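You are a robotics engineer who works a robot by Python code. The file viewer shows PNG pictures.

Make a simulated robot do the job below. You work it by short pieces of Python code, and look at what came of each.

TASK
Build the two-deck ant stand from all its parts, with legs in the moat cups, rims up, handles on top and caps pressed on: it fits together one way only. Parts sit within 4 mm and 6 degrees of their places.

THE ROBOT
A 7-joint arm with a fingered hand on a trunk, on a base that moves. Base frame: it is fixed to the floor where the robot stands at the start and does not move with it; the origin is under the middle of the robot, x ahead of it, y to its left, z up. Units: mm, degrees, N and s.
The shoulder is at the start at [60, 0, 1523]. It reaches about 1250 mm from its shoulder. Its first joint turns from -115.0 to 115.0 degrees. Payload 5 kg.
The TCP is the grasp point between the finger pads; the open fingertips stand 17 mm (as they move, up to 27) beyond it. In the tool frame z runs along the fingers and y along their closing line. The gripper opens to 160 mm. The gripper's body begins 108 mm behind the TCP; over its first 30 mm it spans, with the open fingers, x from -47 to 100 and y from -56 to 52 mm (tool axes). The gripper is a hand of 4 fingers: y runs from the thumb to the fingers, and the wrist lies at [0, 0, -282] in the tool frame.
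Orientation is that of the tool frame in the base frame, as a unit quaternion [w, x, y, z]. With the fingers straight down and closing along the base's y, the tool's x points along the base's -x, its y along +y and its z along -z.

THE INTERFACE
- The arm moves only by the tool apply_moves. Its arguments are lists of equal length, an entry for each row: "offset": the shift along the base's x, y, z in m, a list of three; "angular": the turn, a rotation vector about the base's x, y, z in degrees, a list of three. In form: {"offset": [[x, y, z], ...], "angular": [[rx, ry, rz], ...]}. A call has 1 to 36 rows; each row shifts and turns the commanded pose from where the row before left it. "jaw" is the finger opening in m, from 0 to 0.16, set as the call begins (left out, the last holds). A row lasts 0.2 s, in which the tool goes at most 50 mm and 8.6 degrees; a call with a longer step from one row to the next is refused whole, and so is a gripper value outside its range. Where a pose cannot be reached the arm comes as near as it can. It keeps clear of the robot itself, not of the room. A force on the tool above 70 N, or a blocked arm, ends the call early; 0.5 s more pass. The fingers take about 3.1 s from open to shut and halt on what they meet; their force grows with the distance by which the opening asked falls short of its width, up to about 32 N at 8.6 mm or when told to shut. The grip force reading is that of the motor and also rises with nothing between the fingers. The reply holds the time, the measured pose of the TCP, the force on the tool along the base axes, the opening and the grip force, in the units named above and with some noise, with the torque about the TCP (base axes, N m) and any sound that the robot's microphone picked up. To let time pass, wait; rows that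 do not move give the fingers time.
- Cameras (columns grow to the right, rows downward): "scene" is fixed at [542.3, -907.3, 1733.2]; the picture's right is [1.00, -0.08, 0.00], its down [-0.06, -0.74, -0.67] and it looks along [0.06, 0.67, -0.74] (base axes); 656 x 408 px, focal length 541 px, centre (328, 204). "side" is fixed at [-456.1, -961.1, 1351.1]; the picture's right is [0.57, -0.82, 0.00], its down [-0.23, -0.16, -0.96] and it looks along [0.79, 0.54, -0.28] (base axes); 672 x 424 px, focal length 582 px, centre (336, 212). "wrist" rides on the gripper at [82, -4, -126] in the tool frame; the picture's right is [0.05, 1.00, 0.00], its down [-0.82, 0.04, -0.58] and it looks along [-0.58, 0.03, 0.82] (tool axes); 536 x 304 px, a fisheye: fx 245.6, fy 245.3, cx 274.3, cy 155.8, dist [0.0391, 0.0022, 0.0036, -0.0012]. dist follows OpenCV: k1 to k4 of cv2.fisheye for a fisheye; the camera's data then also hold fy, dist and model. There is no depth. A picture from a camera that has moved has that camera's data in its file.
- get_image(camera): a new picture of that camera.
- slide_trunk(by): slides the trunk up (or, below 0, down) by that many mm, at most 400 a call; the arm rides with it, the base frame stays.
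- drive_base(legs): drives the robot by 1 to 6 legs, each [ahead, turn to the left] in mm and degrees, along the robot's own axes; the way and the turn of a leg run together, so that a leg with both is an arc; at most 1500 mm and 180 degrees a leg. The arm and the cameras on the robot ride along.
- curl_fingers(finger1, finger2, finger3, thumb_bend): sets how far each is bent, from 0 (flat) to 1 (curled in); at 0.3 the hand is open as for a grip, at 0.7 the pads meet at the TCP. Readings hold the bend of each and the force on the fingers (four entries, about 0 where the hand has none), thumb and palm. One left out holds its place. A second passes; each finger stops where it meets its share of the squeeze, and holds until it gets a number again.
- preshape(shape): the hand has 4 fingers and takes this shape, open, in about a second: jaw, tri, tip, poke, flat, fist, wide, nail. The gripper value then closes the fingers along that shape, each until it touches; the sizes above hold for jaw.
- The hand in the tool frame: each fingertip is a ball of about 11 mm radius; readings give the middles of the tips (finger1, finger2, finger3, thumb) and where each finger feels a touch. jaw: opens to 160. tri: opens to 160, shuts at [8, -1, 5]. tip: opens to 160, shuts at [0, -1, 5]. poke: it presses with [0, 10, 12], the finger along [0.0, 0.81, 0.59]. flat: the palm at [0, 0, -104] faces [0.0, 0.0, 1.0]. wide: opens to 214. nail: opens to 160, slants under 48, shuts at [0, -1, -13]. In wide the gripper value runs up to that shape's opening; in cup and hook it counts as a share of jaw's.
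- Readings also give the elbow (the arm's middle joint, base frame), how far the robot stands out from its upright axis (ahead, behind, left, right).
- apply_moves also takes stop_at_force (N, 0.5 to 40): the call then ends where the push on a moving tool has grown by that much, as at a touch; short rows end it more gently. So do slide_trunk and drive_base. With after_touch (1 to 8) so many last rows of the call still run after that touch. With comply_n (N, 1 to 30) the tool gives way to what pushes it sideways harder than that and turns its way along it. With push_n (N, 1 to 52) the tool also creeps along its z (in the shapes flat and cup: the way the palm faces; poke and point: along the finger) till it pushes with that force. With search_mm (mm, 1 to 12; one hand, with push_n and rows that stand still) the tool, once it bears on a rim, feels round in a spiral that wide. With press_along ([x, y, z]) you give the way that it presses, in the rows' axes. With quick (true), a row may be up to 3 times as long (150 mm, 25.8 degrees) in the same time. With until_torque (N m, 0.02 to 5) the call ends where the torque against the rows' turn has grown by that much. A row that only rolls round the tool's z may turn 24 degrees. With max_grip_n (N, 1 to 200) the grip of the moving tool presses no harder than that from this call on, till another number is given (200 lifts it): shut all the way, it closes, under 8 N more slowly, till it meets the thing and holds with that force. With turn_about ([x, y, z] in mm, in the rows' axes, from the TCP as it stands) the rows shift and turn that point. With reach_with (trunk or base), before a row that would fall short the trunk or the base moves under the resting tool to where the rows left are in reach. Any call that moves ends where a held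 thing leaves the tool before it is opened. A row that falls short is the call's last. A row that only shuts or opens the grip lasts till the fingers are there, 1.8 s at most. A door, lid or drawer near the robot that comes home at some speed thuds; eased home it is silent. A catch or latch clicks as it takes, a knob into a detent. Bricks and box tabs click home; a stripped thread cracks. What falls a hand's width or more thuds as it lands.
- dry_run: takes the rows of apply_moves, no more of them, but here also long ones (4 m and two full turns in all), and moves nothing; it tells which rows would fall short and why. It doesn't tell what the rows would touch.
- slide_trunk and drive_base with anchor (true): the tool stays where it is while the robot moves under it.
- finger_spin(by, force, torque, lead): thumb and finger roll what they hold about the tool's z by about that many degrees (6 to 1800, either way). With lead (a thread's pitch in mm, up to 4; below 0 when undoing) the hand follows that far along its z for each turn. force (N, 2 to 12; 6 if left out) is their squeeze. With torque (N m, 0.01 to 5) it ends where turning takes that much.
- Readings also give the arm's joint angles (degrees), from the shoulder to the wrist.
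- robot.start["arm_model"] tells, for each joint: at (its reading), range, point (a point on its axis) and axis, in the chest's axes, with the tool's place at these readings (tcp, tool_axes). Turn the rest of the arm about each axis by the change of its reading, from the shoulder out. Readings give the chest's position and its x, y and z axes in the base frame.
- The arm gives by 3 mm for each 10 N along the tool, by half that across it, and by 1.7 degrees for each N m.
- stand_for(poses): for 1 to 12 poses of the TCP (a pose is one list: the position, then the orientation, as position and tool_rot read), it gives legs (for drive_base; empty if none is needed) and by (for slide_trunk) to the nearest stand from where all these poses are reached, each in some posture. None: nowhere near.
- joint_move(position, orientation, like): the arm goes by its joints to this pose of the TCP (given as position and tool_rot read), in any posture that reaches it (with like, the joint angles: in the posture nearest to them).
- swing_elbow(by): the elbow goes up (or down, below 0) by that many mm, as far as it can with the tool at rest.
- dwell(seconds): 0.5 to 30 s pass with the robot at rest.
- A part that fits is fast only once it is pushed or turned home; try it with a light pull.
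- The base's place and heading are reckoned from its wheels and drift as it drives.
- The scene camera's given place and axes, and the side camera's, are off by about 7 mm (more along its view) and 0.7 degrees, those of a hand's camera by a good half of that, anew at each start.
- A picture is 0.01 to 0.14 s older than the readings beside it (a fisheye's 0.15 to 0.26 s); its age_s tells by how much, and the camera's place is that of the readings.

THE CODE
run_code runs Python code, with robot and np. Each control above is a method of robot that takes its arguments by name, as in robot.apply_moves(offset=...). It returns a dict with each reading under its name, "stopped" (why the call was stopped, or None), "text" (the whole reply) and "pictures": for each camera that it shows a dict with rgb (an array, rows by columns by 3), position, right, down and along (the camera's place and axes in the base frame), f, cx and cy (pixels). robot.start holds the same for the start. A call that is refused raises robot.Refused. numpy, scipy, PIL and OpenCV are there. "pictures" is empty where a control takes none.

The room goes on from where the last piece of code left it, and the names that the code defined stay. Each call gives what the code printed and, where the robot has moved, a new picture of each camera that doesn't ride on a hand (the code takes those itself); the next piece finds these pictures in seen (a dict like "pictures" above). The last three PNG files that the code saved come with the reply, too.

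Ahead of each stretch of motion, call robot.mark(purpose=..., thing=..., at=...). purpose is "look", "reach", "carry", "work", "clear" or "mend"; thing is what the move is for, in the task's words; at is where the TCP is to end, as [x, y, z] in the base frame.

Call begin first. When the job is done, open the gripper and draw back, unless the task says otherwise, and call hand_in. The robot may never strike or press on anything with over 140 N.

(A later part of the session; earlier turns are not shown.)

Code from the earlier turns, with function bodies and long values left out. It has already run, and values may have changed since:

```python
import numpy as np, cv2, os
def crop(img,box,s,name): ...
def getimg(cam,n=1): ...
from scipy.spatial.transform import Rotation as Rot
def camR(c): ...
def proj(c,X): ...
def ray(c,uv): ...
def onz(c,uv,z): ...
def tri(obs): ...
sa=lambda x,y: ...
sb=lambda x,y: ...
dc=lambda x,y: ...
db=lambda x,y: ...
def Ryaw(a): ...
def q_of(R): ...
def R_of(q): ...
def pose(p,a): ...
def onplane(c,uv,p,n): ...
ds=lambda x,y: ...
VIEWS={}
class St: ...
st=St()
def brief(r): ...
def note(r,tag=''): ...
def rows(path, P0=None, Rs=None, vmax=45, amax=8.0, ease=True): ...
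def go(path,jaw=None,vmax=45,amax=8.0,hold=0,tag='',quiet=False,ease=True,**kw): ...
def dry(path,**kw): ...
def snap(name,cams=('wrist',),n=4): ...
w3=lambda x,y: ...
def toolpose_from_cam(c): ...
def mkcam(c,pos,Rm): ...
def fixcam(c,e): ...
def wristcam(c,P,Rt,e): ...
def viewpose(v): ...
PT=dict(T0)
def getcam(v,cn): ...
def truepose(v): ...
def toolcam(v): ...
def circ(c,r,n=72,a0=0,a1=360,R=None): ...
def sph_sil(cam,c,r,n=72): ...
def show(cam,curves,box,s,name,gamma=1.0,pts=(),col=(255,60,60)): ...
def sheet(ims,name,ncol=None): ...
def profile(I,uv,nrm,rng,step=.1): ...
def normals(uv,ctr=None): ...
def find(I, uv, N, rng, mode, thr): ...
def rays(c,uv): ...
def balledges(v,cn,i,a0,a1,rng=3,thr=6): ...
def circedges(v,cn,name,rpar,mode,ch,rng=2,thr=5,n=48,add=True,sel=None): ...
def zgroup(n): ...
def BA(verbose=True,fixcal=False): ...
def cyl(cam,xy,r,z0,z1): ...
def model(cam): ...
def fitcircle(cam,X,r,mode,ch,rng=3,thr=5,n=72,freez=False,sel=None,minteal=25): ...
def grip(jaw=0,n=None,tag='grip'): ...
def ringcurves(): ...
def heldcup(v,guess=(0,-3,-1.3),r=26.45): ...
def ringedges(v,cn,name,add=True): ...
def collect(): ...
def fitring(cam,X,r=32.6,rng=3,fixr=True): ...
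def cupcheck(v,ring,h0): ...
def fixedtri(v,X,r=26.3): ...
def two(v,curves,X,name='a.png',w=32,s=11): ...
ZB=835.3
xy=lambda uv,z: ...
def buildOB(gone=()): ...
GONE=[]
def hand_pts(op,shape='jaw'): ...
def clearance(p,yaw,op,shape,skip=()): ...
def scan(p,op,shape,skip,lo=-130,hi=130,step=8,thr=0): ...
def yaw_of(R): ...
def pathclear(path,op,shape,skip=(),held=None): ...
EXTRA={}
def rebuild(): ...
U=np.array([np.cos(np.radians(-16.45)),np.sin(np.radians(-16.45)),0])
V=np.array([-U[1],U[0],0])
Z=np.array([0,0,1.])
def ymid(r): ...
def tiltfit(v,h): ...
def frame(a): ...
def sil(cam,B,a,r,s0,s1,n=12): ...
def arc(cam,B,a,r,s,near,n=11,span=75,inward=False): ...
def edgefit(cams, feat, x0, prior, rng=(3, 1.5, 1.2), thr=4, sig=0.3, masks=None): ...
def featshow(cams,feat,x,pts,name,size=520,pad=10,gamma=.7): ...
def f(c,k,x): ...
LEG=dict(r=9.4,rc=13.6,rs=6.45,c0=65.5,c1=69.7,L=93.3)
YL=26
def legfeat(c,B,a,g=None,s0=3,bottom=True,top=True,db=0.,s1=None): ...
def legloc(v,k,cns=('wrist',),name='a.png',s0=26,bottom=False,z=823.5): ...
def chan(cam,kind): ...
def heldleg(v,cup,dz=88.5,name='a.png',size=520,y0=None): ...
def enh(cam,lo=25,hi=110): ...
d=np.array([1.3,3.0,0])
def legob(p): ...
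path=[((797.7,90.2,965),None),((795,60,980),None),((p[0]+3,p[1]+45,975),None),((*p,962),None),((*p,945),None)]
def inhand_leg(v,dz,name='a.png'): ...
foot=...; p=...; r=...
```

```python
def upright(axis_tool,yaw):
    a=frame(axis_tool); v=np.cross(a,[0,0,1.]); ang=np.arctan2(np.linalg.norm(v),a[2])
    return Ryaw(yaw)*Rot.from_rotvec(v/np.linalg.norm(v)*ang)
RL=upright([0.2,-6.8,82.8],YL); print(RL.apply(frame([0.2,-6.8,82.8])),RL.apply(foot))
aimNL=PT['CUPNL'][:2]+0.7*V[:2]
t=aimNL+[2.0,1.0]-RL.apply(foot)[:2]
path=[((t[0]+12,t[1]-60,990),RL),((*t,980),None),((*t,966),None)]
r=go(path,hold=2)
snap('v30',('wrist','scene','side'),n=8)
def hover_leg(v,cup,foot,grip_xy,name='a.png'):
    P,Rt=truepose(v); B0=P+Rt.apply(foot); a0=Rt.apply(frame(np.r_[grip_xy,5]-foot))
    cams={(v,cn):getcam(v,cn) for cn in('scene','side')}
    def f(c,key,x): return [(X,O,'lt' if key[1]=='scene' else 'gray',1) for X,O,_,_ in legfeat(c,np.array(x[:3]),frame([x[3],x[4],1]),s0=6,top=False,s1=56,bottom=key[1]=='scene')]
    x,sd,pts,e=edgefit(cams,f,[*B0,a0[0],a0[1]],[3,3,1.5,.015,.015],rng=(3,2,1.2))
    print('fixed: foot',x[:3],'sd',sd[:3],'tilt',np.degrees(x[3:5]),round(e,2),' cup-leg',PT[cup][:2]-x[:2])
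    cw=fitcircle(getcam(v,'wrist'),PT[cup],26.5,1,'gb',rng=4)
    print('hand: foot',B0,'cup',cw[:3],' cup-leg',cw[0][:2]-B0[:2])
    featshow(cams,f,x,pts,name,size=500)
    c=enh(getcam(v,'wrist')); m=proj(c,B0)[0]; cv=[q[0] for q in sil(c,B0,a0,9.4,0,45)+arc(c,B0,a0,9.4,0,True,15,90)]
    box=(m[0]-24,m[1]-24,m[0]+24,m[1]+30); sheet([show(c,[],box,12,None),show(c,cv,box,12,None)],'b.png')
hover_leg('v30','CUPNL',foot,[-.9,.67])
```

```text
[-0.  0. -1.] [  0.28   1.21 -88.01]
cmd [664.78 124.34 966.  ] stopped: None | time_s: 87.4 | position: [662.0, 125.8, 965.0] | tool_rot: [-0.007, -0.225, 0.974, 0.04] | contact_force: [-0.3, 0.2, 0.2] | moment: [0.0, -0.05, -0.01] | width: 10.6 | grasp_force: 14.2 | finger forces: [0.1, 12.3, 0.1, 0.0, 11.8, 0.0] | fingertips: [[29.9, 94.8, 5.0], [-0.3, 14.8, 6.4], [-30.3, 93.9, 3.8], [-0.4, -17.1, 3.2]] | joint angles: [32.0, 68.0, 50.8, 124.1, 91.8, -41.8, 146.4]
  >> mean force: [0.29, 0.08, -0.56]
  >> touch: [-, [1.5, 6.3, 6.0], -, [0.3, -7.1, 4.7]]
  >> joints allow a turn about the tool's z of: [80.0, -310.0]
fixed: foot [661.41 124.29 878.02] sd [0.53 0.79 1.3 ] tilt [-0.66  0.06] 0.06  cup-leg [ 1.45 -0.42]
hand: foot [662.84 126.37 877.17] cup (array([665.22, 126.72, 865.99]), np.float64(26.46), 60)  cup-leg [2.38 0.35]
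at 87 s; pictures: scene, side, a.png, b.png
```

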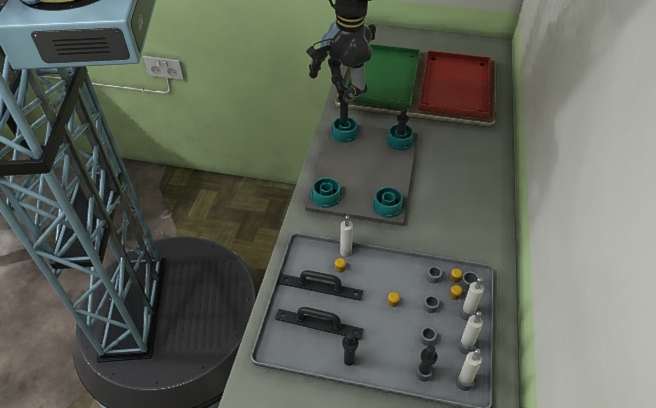

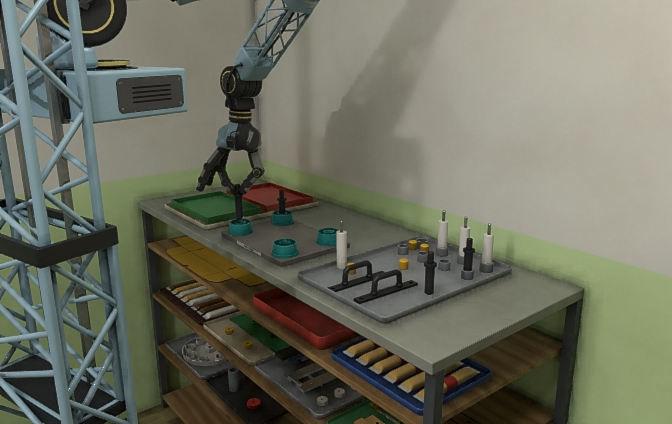

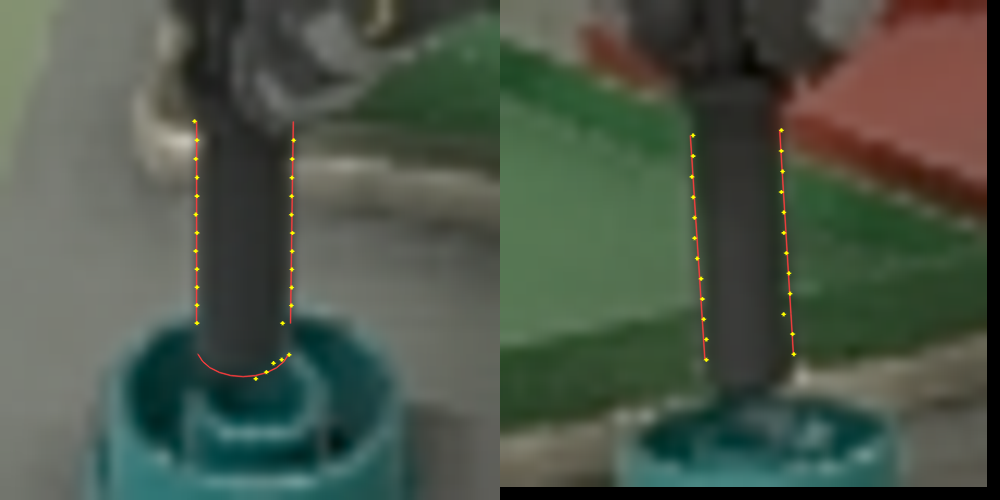

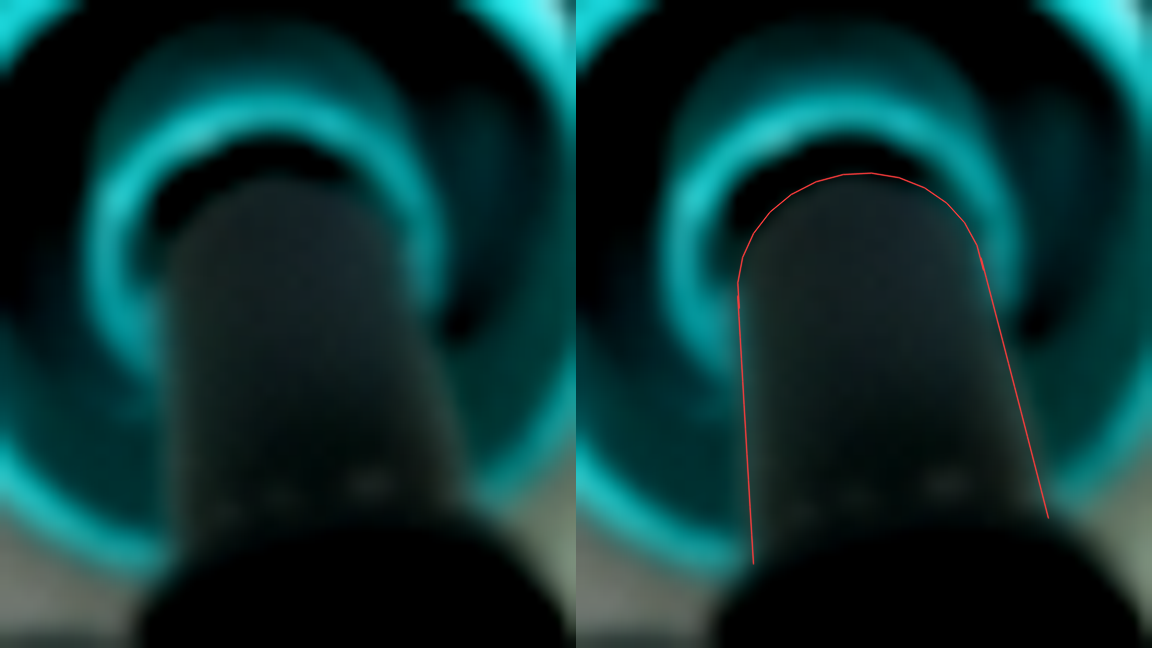

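```python
d=np.array([1.9,0.5,0])
r=go([(st.P+d-4*Z,None),(st.P+d-46*Z,None)],vmax=4.6,ease=False,stop_at_force=3)
if r['position'][2]<931:
    EXTRA['LEGNL']=legob(PT['CUPNL']); rebuild()
    p=PT['leg3'][:2]; q=st.P.copy()
    robot.mark(purpose='clear',thing='leg',at=[float(q[0]),float(q[1]),965])
    r=grip(34)
    robot.mark(purpose='reach',thing='leg',at=[float(p[0]),float(p[1]),912])
    path=[((*q[:2],965),None),((q[0]+5,q[1]-30,980),None),((p[0]-5,p[1]+45,975),None),((*p,962),None),((*p,945),None)]
    print(pathclear(path,34,'tip',skip=['LEGNL']))
    r=go(path,hold=2)
    snap('v31',('wrist','scene','side'))
    a=legloc('v31','leg3'); P,Rt=truepose('v31'); print(P,'rel',a-(P+Rt.apply([0,0,5]))[:2])
    two('v31',[],[663,125,890],'b.png',w=30,s=11)
```

```text
cmd [664.1 124.5 926.9] stopped: stopped in row 11: the force on the tool changed by as much as was asked; the commanded pose now lies on the row's line, as far along as the tool got | time_s: 90.1 | position: [664.1, 124.5, 926.9] | tool_rot: [-0.006, -0.225, 0.974, 0.041] | contact_force: [0.5, 0.5, 0.8] | moment: [-0.01, 0.02, -0.02] | width: 11.0 | grasp_force: 14.0 | finger forces: [0.0, 15.1, 0.0, 0.0, 13.0, 0.0] | fingertips: [[29.9, 94.8, 5.0], [-0.3, 14.8, 6.4], [-30.3, 93.9, 3.8], [-0.4, -17.1, 3.2]] | joint angles: [30.4, 71.3, 47.6, 122.0, 87.8, -40.4, 148.2]
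  >> touch: [-, [1.1, 8.4, 7.6], -, [-0.4, -7.0, 4.9]]
  >> joints allow a turn about the tool's z of: [20.0, -320.0]
  >> stopped in row 11: the force on the tool changed by as much as was asked; the commanded pose now lies on the row's line, as far along as the tool got
stopped: None | time_s: 92.0 | position: [664.1, 124.4, 926.7] | tool_rot: [-0.006, -0.225, 0.974, 0.041] | contact_force: [-0.4, -0.8, -0.5] | moment: [0.0, -0.02, -0.06] | width: 35.3 | grasp_force: 0.0 | finger forces: [0.1, 0.0, 0.1, 0.1, 0.0, 0.0] | fingertips: [[29.9, 124.4, -14.6], [0.8, 28.3, 5.6], [-29.5, 124.8, -14.1], [0.1, -30.0, 3.7]] | joint angles: [30.4, 71.3, 47.6, 122.0, 87.8, -40.4, 148.2]
  >> mean force: [0.12, 0.3, 0.47]
  >> joints allow a turn about the tool's z of: [20.0, -320.0]
(19.1, 'leg3', array([ 741., -510.,  945.]))
cmd [ 741.2 -510.   945. ] stopped: None | time_s: 96.2 | position: [740.8, -510.7, 943.5] | tool_rot: [-0.008, -0.226, 0.973, 0.042] | contact_force: [0.1, 0.1, 0.4] | moment: [0.0, 0.04, 0.01] | width: 35.5 | grasp_force: 0.1 | finger forces: [0.0, 0.1, 0.1, 0.0, 0.0, 0.0] | fingertips: [[30.2, 121.6, -12.9], [0.8, 28.3, 5.6], [-30.0, 125.3, -15.8], [0.1, -30.0, 3.7]] | joint angles: [71.9, 79.4, 51.1, 77.9, 117.0, -57.9, 56.5]
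  >> mean force: [0.25, 0.14, -0.85]
  >> joints allow a turn about the tool's z of: [140.0, -230.0]
leg3 ('wrist',) [ 741.07 -510.73    0.1 ] sd [0.17 0.15 0.09] 0.2 prior [ 741.2 -510. ]
[ 741.18 -511.31  944.06] rel [0.07 0.19]
at 96 s; pictures: scene, side, a.png, b.png
```

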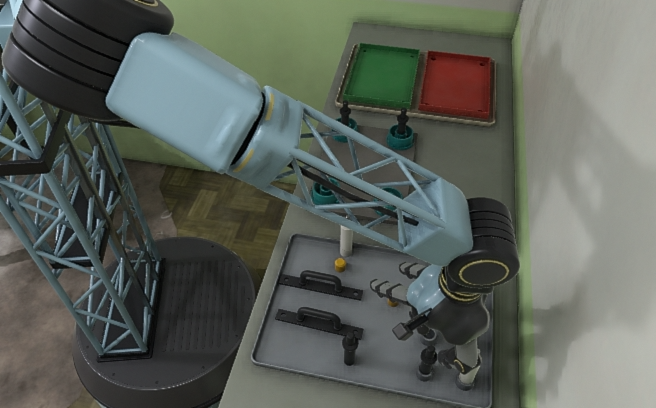

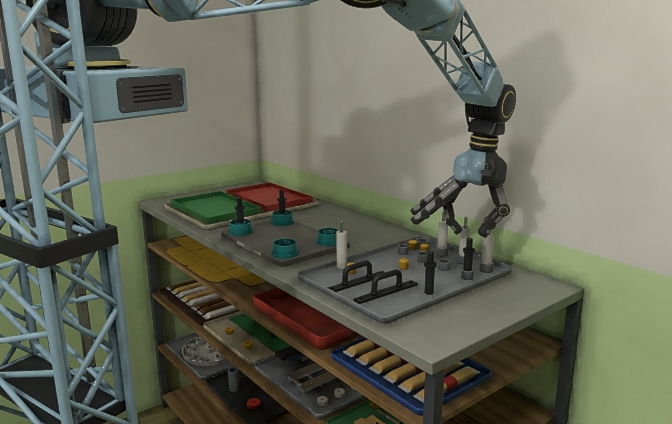

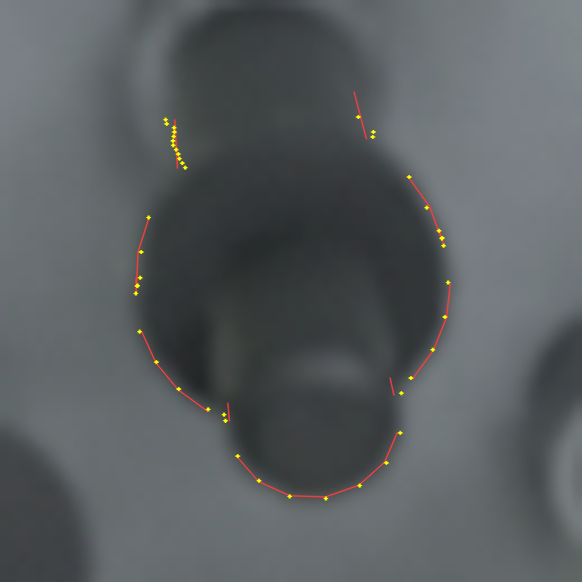

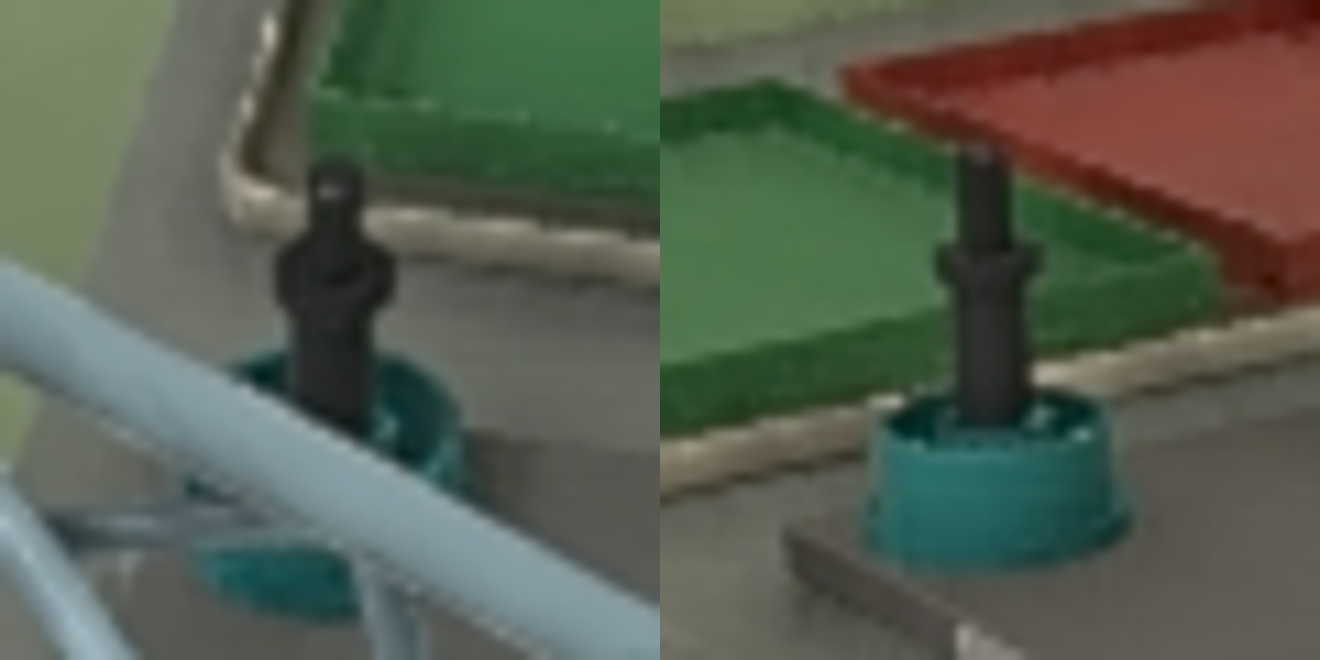

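```python
r=go([((741.2,-509.9,914.3),None)],vmax=18)
r=grip(0,14)
if 7<r['width']<13:
    zg=r['position'][2]; GONE.append('leg3'); rebuild(); p=st.P[:2].copy()
    robot.mark(purpose='carry',thing='leg',at=[735,-126,929])
    r=go([((*p,948),None),((p[0],p[1]+15,990),None)],vmax=30,quiet=True)
    snap('v32')
    def inhand_leg(v,dz,y0=-6.5,name='c.png'):
        ym=ymid(VIEWS[v]['wrist']['read']); ct={(v,'wrist'):toolcam(v)}
        def g(c,key,y):
            B=np.array([y[0],y[1],dz]); T=np.array([y[2],y[3],5]); a=frame(T-B)
            F=[(X,O,'gray',1) for X,O in sil(c,B,a,LEG['r']+y[4],3,40,12)+arc(c,B,a,LEG['r']+y[4],0,True,11,75)]
            F+=[(X,O,'gray',1) for X,O in arc(c,B,a,LEG['rs'],LEG['L'],False,7,50)]
            for X,O in arc(c,B,a,LEG['rc'],LEG['c0'],True,13,70): F+=[(X[:3],O[:3],'gray',1),(X[-3:],O[-3:],'gray',1)]
            return F
        y,sy,pw,e=edgefit(ct,g,[0,ym+y0,0,ym,0],[3,3,1,.7,.2],rng=(5,2,1.2),thr=4)
        print('in tool: foot',y[:2],'grip',y[2:4],'db',round(y[4],2),'sd',sy,round(e,2))
        if name: featshow(ct,g,y,pw,name,size=500)
        return np.array([y[0],y[1],dz]),y[2:4]
    foot,gxy=inhand_leg('v32',zg-823.8)
    RL=upright(foot-np.r_[gxy,5],YL)
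    if np.degrees((RL*st.R.inv()).magnitude())<4:
        t=PT['CUPFR'][:2]+[1.0,0.7]-RL.apply(foot)[:2]
        path=[((t[0],t[1]-45,990),RL),((*t,981),None),((*t,968),None)]
        r=go(path,hold=2)
        snap('v33',('wrist','scene','side'),n=8); hover_leg('v33','CUPFR',foot,gxy)
```

```text
cmd [ 741.2 -509.9  914.3] stopped: None | time_s: 96.9 | position: [741.7, -509.7, 913.4] | tool_rot: [-0.007, -0.224, 0.974, 0.043] | contact_force: [-0.7, 0.0, -0.8] | moment: [0.02, 0.03, -0.02] | width: 35.5 | grasp_force: 0.0 | finger forces: [0.0, 0.0, 0.0, 0.0, 0.0, 0.1] | fingertips: [[30.2, 121.6, -12.9], [0.8, 28.3, 5.6], [-30.0, 125.3, -15.8], [0.1, -30.0, 3.7]] | joint angles: [71.1, 81.7, 49.9, 76.2, 116.2, -56.6, 56.3]
  >> joints allow a turn about the tool's z of: [140.0, -230.0]
stopped: None | time_s: 98.4 | position: [741.4, -509.5, 913.3] | tool_rot: [-0.007, -0.225, 0.973, 0.042] | contact_force: [0.6, -0.7, 0.3] | moment: [0.01, -0.01, 0.0] | width: 9.5 | grasp_force: 14.3 | finger forces: [0.1, 9.7, 0.0, 0.0, 9.8, 0.0] | fingertips: [[30.2, 116.2, -7.9], [-0.5, 15.3, 5.9], [-30.5, 120.6, -11.5], [-0.4, -16.7, 4.2]] | joint angles: [71.1, 81.7, 49.9, 76.4, 116.1, -56.5, 56.4]
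  >> mean force: [-0.21, -0.09, 0.26]
  >> touch: [-, [0.9, 7.6, 4.5], -, [0.5, -7.6, 4.9]]
  >> joints allow a turn about the tool's z of: [140.0, -230.0]
in tool: foot [ 0.26 -7.19] grip [0.1  1.12] db 0.09 sd [0.26 0.16 0.25 0.29 0.13] 0.12
cmd [ 736.68 -126.76  968.  ] stopped: None | time_s: 102.3 | position: [736.9, -127.2, 967.1] | tool_rot: [-0.011, -0.224, 0.973, 0.048] | contact_force: [0.6, -0.1, 0.1] | moment: [-0.01, -0.03, -0.04] | width: 9.6 | grasp_force: 13.9 | finger forces: [0.0, 12.6, 0.0, 0.0, 12.6, 0.0] | fingertips: [[29.9, 94.5, 5.3], [-0.5, 15.3, 5.9], [-30.7, 95.2, 4.0], [-0.4, -16.7, 4.2]] | joint angles: [53.9, 67.9, 49.3, 112.0, 107.4, -43.7, 104.7]
  >> mean force: [-0.09, 0.14, -0.36]
  >> touch: [-, [1.1, 6.9, 5.0], -, [0.9, -7.0, 4.6]]
  >> joints allow a turn about the tool's z of: [110.0, -280.0]
fixed: foot [ 734.94 -127.38  880.2 ] sd [0.56 0.73 1.11] tilt [-0.02 -0.29] 0.1  cup-leg [-0.04  1.32]
hand: foot [ 736.33 -125.84  877.28] cup (array([ 736.22, -124.61,  865.47]), np.float64(26.57), 61)  cup-leg [-0.12  1.23]
at 102 s; pictures: scene, side, c.png, a.png, b.png
```

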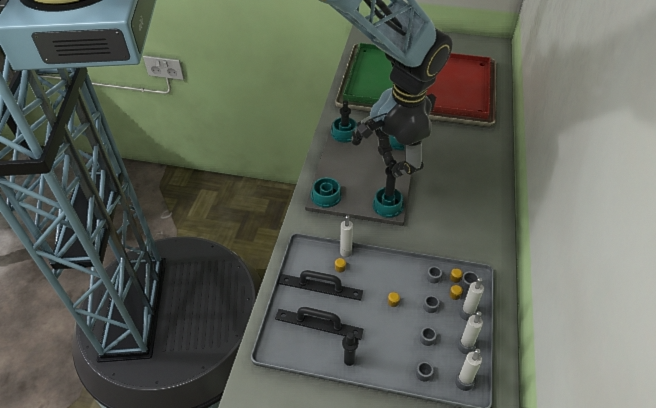

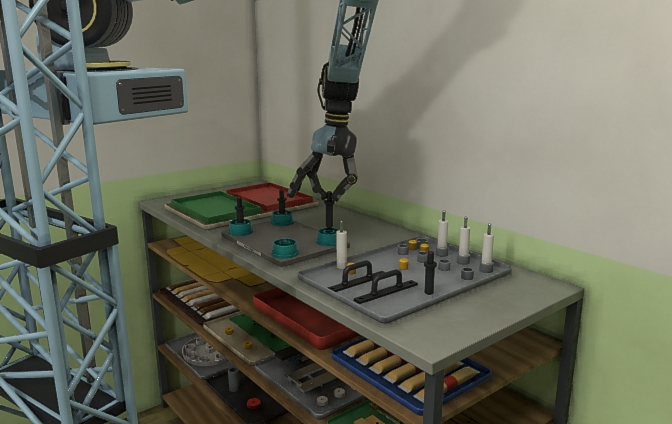

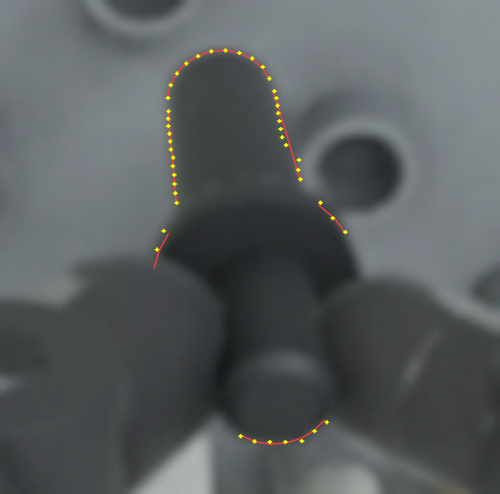

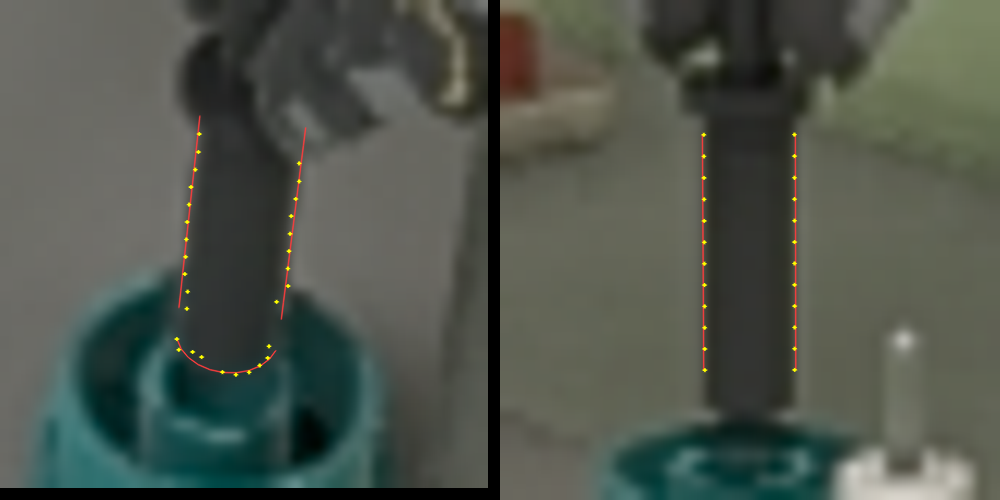

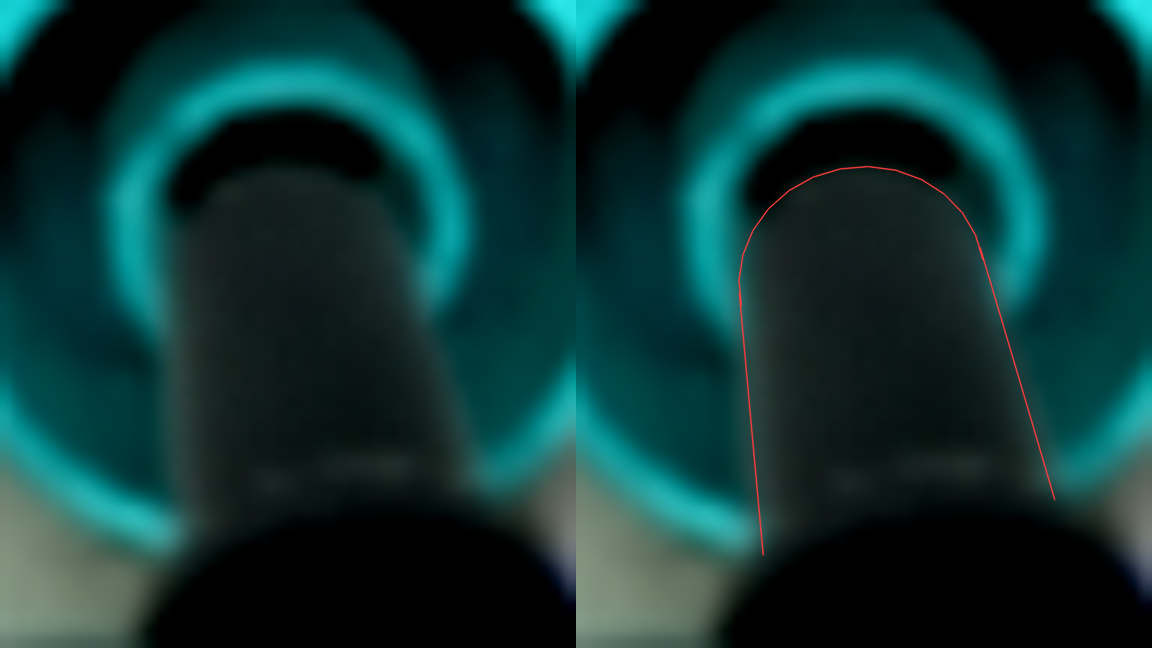

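```python
d=np.array([0.2,1.6,0])
r=go([(st.P+d-4*Z,None),(st.P+d-46*Z,None)],vmax=4.6,ease=False,stop_at_force=3)
if r['position'][2]<932.5:
    EXTRA['LEGFR']=legob(PT['CUPFR']); rebuild()
    p=PT['legF'][:2]; q=st.P.copy()
    robot.mark(purpose='clear',thing='leg',at=[float(q[0]),float(q[1]),965])
    r=grip(34)
    robot.mark(purpose='reach',thing='leg',at=[float(p[0]),float(p[1]),913])
    RL=upright([0,-7.3,84],YL)
    path=[((*q[:2],965),None),((q[0]-10,q[1]-30,982),None),((p[0]+12,p[1]+40,978),RL),((*p,962),None),((*p,945),None)]
    print(pathclear(path,34,'tip',skip=['LEGFR']))
    r=go(path,hold=2)
    snap('v34',('wrist','scene','side'))
    a=legloc('v34','legF',s0=4,bottom=True); P,Rt=truepose('v34'); print(P,'rel',a-(P+Rt.apply([0,0.3,5]))[:2])
    two('v34',[],[735,-126,890],'b.png',w=30,s=11)
```

```text
cmd [ 736.9 -125.   928.6] stopped: stopped in row 11: the force on the tool changed by as much as was asked; the commanded pose now lies on the row's line, as far along as the tool got | time_s: 105.1 | position: [736.9, -125.0, 928.6] | tool_rot: [-0.01, -0.225, 0.973, 0.048] | contact_force: [-0.4, 0.5, 2.1] | moment: [0.0, -0.05, -0.01] | width: 9.5 | grasp_force: 13.7 | finger forces: [0.0, 13.6, 0.1, 0.1, 13.6, 0.1] | fingertips: [[29.9, 94.5, 5.3], [-0.5, 15.3, 5.9], [-30.7, 95.2, 4.0], [0.1, -16.1, 3.8]] | joint angles: [51.9, 70.8, 46.3, 110.4, 104.5, -41.4, 106.2]
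  >> touch: [-, [0.7, 7.0, 5.4], -, [1.1, -7.4, 4.8]]
  >> joints allow a turn about the tool's z of: [110.0, -280.0]
  >> stopped in row 11: the force on the tool changed by as much as was asked; the commanded pose now lies on the row's line, as far along as the tool got
stopped: None | time_s: 106.8 | position: [736.8, -125.1, 928.3] | tool_rot: [-0.01, -0.225, 0.973, 0.048] | contact_force: [-0.5, 0.0, -0.5] | moment: [-0.01, 0.01, 0.0] | width: 32.8 | grasp_force: 0.1 | finger forces: [0.0, 0.1, 0.1, 0.0, 0.0, 0.0] | fingertips: [[29.5, 122.9, -13.1], [-0.9, 28.3, 7.1], [-29.7, 120.6, -10.8], [0.4, -29.1, 3.9]] | joint angles: [51.9, 70.9, 46.3, 110.4, 104.5, -41.4, 106.2]
  >> mean force: [-0.1, -0.04, 0.6]
  >> joints allow a turn about the tool's z of: [110.0, -280.0]
(19.1, 'legF', array([ 614., -476.,  945.]))
cmd [ 613.8 -475.5  945. ] stopped: None | time_s: 109.9 | position: [613.9, -476.9, 944.2] | tool_rot: [-0.01, -0.225, 0.973, 0.043] | contact_force: [1.0, 0.7, 0.5] | moment: [0.0, -0.03, -0.03] | width: 32.8 | grasp_force: 0.1 | finger forces: [0.0, 0.0, 0.0, 0.0, 0.0, 0.1] | fingertips: [[30.1, 123.6, -14.3], [-0.9, 28.3, 7.1], [-30.2, 122.5, -12.7], [0.4, -29.1, 3.9]] | joint angles: [81.7, 71.4, 46.9, 98.7, 113.5, -48.6, 62.6]
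  >> mean force: [-0.09, 0.32, -0.53]
  >> joints allow a turn about the tool's z of: [140.0, -240.0]
legF ('wrist',) [ 613.77 -475.79    0.08] sd [0.13 0.12 0.08] 0.19 prior [ 613.8 -475.5]
[ 614.39 -476.44  943.84] rel [-0.29 -0.02]
at 110 s; pictures: scene, side, a.png, b.png
```

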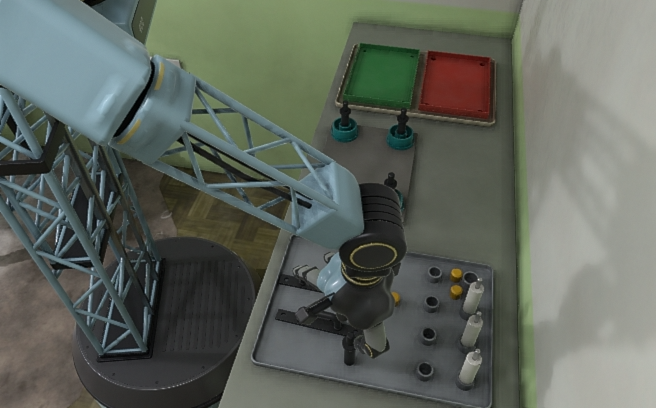

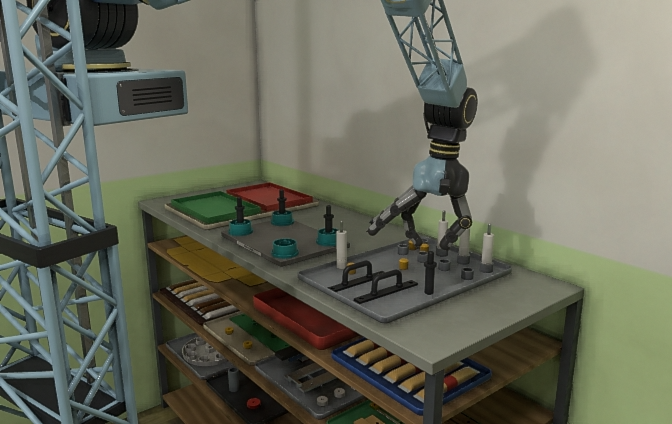

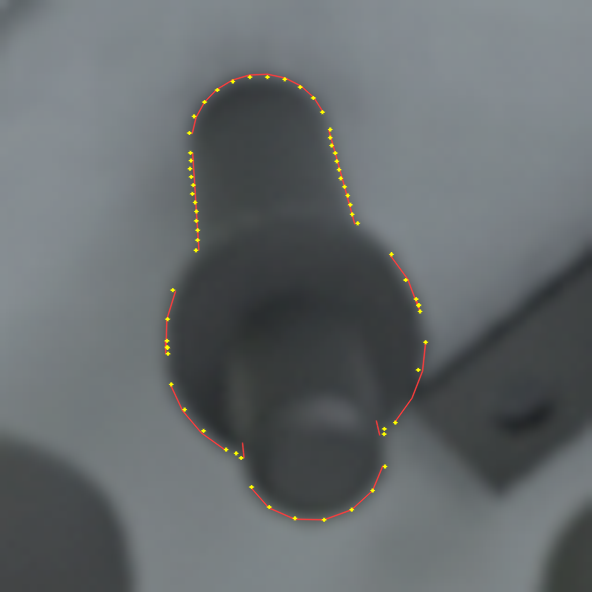

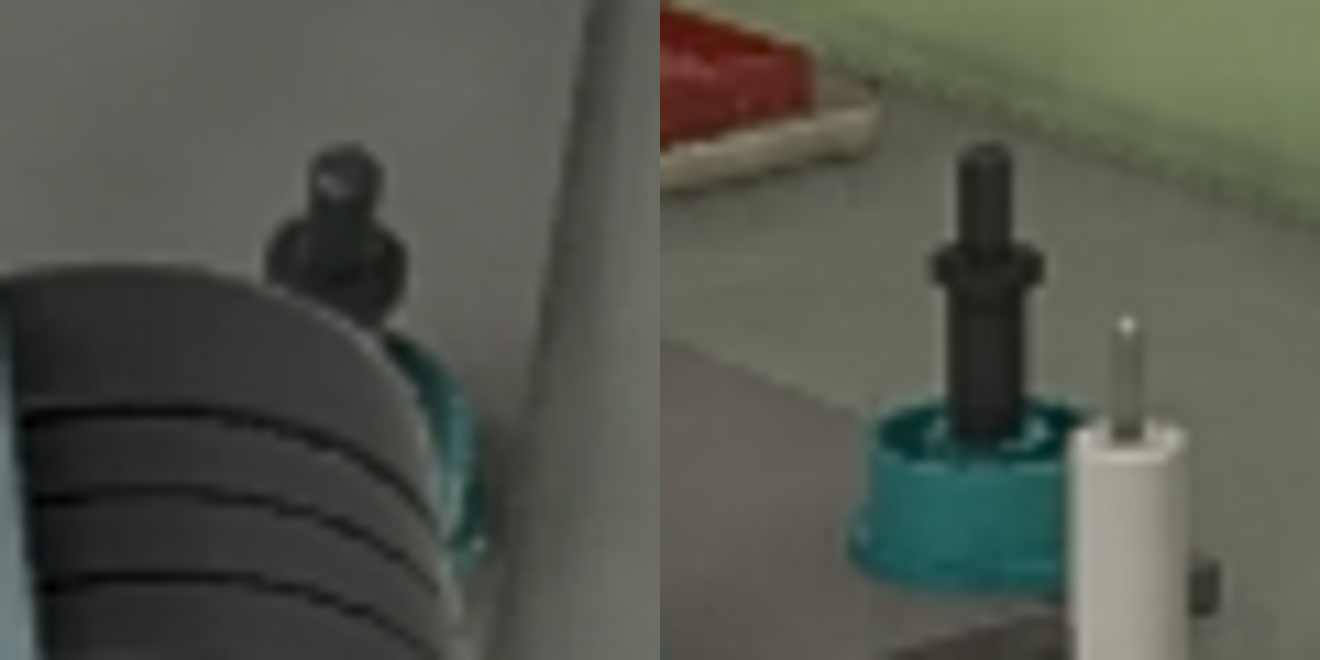

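```python
r=go([((613.6,-475.4,914.0),None)],vmax=18)
r=grip(0,14)
if 7<r['width']<13:
    zg=r['position'][2]; GONE.append('legF'); rebuild(); p=st.P[:2].copy()
    robot.mark(purpose='carry',thing='leg',at=[602,-86,929])
    r=go([((*p,935),None),((p[0]-5,p[1]+8,985),None)],vmax=32,quiet=True)
    snap('v35'); foot,gxy=inhand_leg('v35',zg-823.8)
    RL=upright(foot-np.r_[gxy,5],YL)
    if np.degrees((RL*st.R.inv()).magnitude())<4:
        t=PT['CUPNR'][:2]+[0.5,0.0]-RL.apply(foot)[:2]
        path=[((590,-350,993),RL),((580,-236,993),None),((t[0]-6,t[1]-40,990),None),((*t,981),None),((*t,968),None)]
        print(pathclear(path,13,'tip',held=(10,90),skip=['CUPNR']))
        r=go(path,hold=2)
        snap('v36',('wrist','scene','side'),n=8); hover_leg('v36','CUPNR',foot,gxy)
```

```text
cmd [ 613.6 -475.4  914. ] stopped: None | time_s: 110.8 | position: [614.3, -475.6, 911.8] | tool_rot: [-0.011, -0.225, 0.973, 0.044] | contact_force: [0.0, -0.1, 0.1] | moment: [0.03, 0.01, 0.0] | width: 32.8 | grasp_force: 0.0 | finger forces: [0.0, 0.0, 0.0, 0.0, 0.0, 0.0] | fingertips: [[30.1, 123.6, -14.3], [-0.9, 28.3, 7.1], [-30.2, 122.5, -12.7], [0.4, -29.1, 3.9]] | joint angles: [81.0, 74.7, 45.7, 97.0, 110.9, -47.7, 63.4]
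  >> joints allow a turn about the tool's z of: [140.0, -240.0]
stopped: None | time_s: 112.7 | position: [614.3, -475.6, 911.9] | tool_rot: [-0.01, -0.225, 0.973, 0.043] | contact_force: [-0.5, 0.4, 0.5] | moment: [0.0, -0.03, -0.04] | width: 8.1 | grasp_force: 14.4 | finger forces: [0.0, 12.9, 0.0, 0.1, 12.8, 0.1] | fingertips: [[29.6, 111.7, -4.1], [-0.3, 14.0, 5.6], [-29.9, 109.2, -2.6], [0.0, -16.5, 3.7]] | joint angles: [81.0, 74.7, 45.7, 97.1, 110.8, -47.6, 63.5]
  >> mean force: [-0.08, -0.04, 0.0]
  >> touch: [-, [0.8, 7.1, 5.7], -, [0.3, -6.5, 5.3]]
  >> joints allow a turn about the tool's z of: [140.0, -240.0]
in tool: foot [ 0.62 -6.61] grip [1.05 0.36] db 0.13 sd [0.27 0.14 0.19 0.27 0.13] 0.1
(28.1, 'held-h2', array([ 603., -433.,  987.]))
cmd [603.68 -85.27 968.  ] stopped: None | time_s: 116.7 | position: [603.3, -86.6, 966.5] | tool_rot: [-0.011, -0.224, 0.974, 0.041] | contact_force: [-0.2, 0.1, 0.5] | moment: [0.05, -0.04, -0.01] | width: 8.1 | grasp_force: 14.1 | finger forces: [0.1, 12.6, 0.1, 0.0, 12.8, 0.0] | fingertips: [[29.9, 97.8, 1.8], [-0.3, 14.0, 5.6], [-29.7, 105.1, 1.0], [0.0, -16.5, 3.7]] | joint angles: [55.8, 63.4, 45.8, 131.5, 89.2, -37.3, 127.4]
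  >> mean force: [0.02, 0.2, -0.87]
  >> touch: [-, [1.5, 6.4, 6.2], -, [0.0, -7.3, 5.3]]
  >> joints allow a turn about the tool's z of: [40.0, -300.0]
fixed: foot [600.9  -86.48 880.21] sd [0.5  0.73 1.46] tilt [0.16 0.01] 0.14  cup-leg [0.97 1.42]
hand: foot [602.16 -85.71 878.58] cup (array([603.14, -84.14, 865.45]), np.float64(26.59), 60)  cup-leg [0.98 1.56]
at 117 s; pictures: scene, side, c.png, a.png, b.png
```

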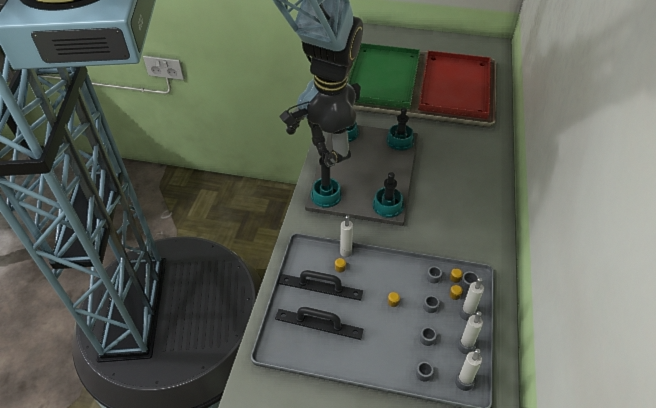

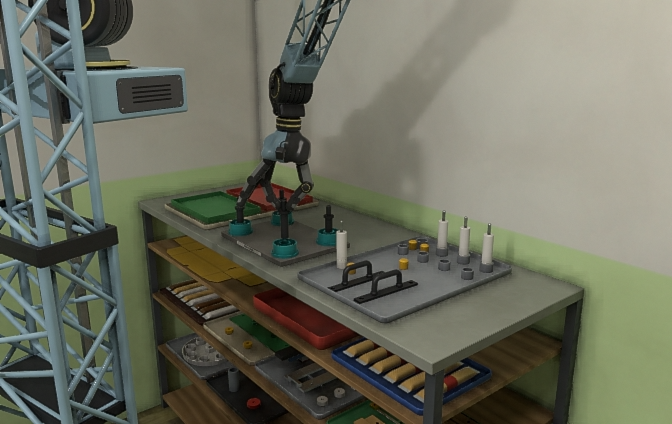

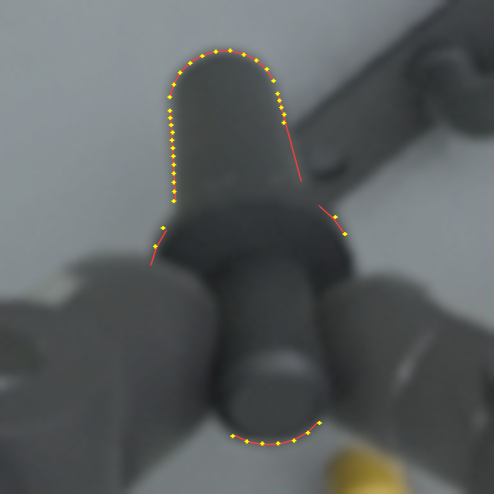

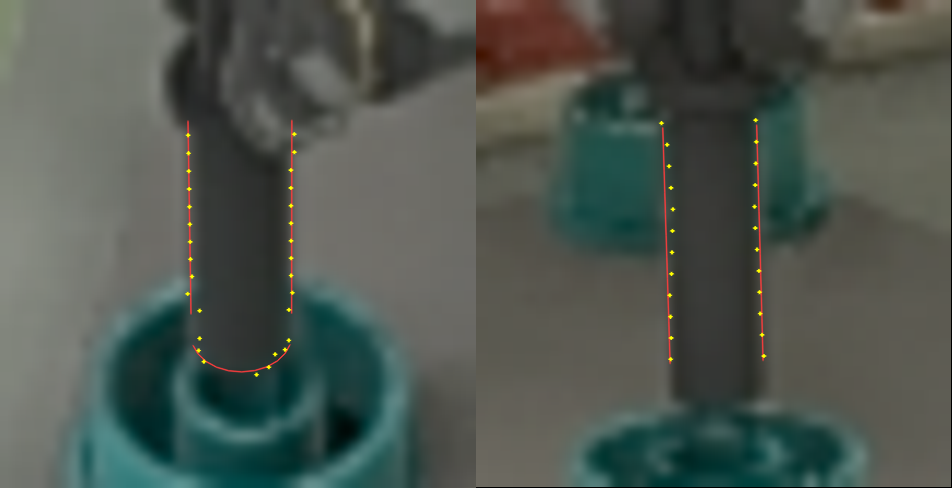

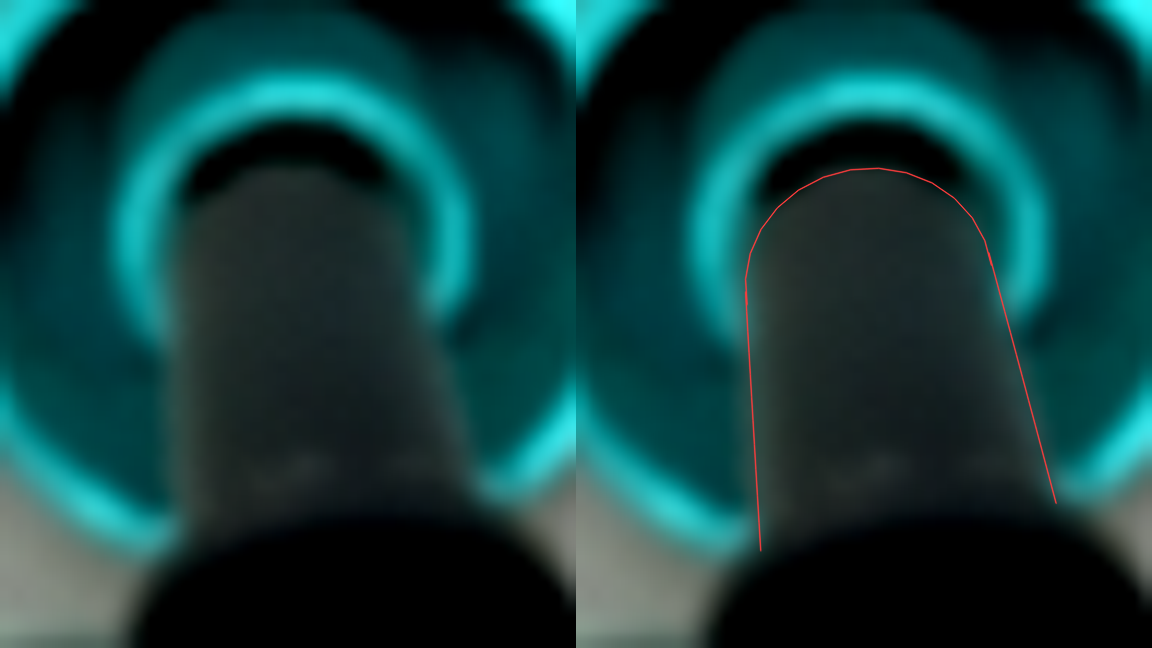

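```python
d=np.array([0.6,0.9,0])
r=go([(st.P+d-4*Z,None),(st.P+d-46*Z,None)],vmax=4.6,ease=False,stop_at_force=3)
snap('v37',('wrist','scene','side'),n=10)
for k in('g1','g2','g3','g4','r1','r2','r3','r4'): print(k,PT[k],PT[k]@U,PT[k]@V)
c=getcam('v37','scene'); show(c,[],(330,35,505,130),9,'a.png',.8)
c=getcam('v0','side'); show(c,[],(160,175,325,232),10,'b.png',.8)
c=getcam('v21','wrist'); show(c,[],(260,0,536,304),5,'c.png',.7)
```

```text
cmd [603.8 -85.4 927.9] stopped: stopped in row 11: the force on the tool changed by as much as was asked; the commanded pose now lies on the row's line, as far along as the tool got | time_s: 119.4 | position: [603.8, -85.4, 927.9] | tool_rot: [-0.011, -0.224, 0.974, 0.041] | contact_force: [0.1, 1.1, 1.0] | moment: [-0.01, -0.03, 0.03] | width: 8.1 | grasp_force: 14.0 | finger forces: [0.0, 13.3, 0.1, 0.0, 13.5, 0.1] | fingertips: [[29.9, 97.8, 1.8], [-0.3, 14.0, 5.6], [-29.7, 105.1, 1.0], [0.0, -16.5, 3.7]] | joint angles: [53.8, 67.3, 42.5, 129.5, 83.7, -36.5, 130.9]
  >> touch: [-, [0.4, 7.2, 6.2], -, [0.4, -7.5, 4.8]]
  >> joints allow a turn about the tool's z of: [40.0, -300.0]
  >> stopped in row 11: the force on the tool changed by as much as was asked; the commanded pose now lies on the row's line, as far along as the tool got
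g1 [747.54 511.97 848.97] 571.9614198138414 702.7054678997528
g2 [918.47 462.5  848.93] 749.9059064169558 703.6553860860861
g3 [849.4  218.4  849.04] 752.7907259920772 449.9890889407211
g4 [675.11 266.8  848.86] 571.923061738978 447.0525801416586
r1 [941.59 454.85 848.67] 774.2478355754242 702.8729093362621
r2 [1112.67  405.44  848.87] 952.3125299249293 703.9332809914581
r3 [1039.46  158.56  849.04] 952.0058924593501 446.42437018025703
r4 [867.31 205.66 849.15] 773.5717580936225 442.84559558201624
at 119 s; pictures: scene, side, a.png, b.png, c.png
```

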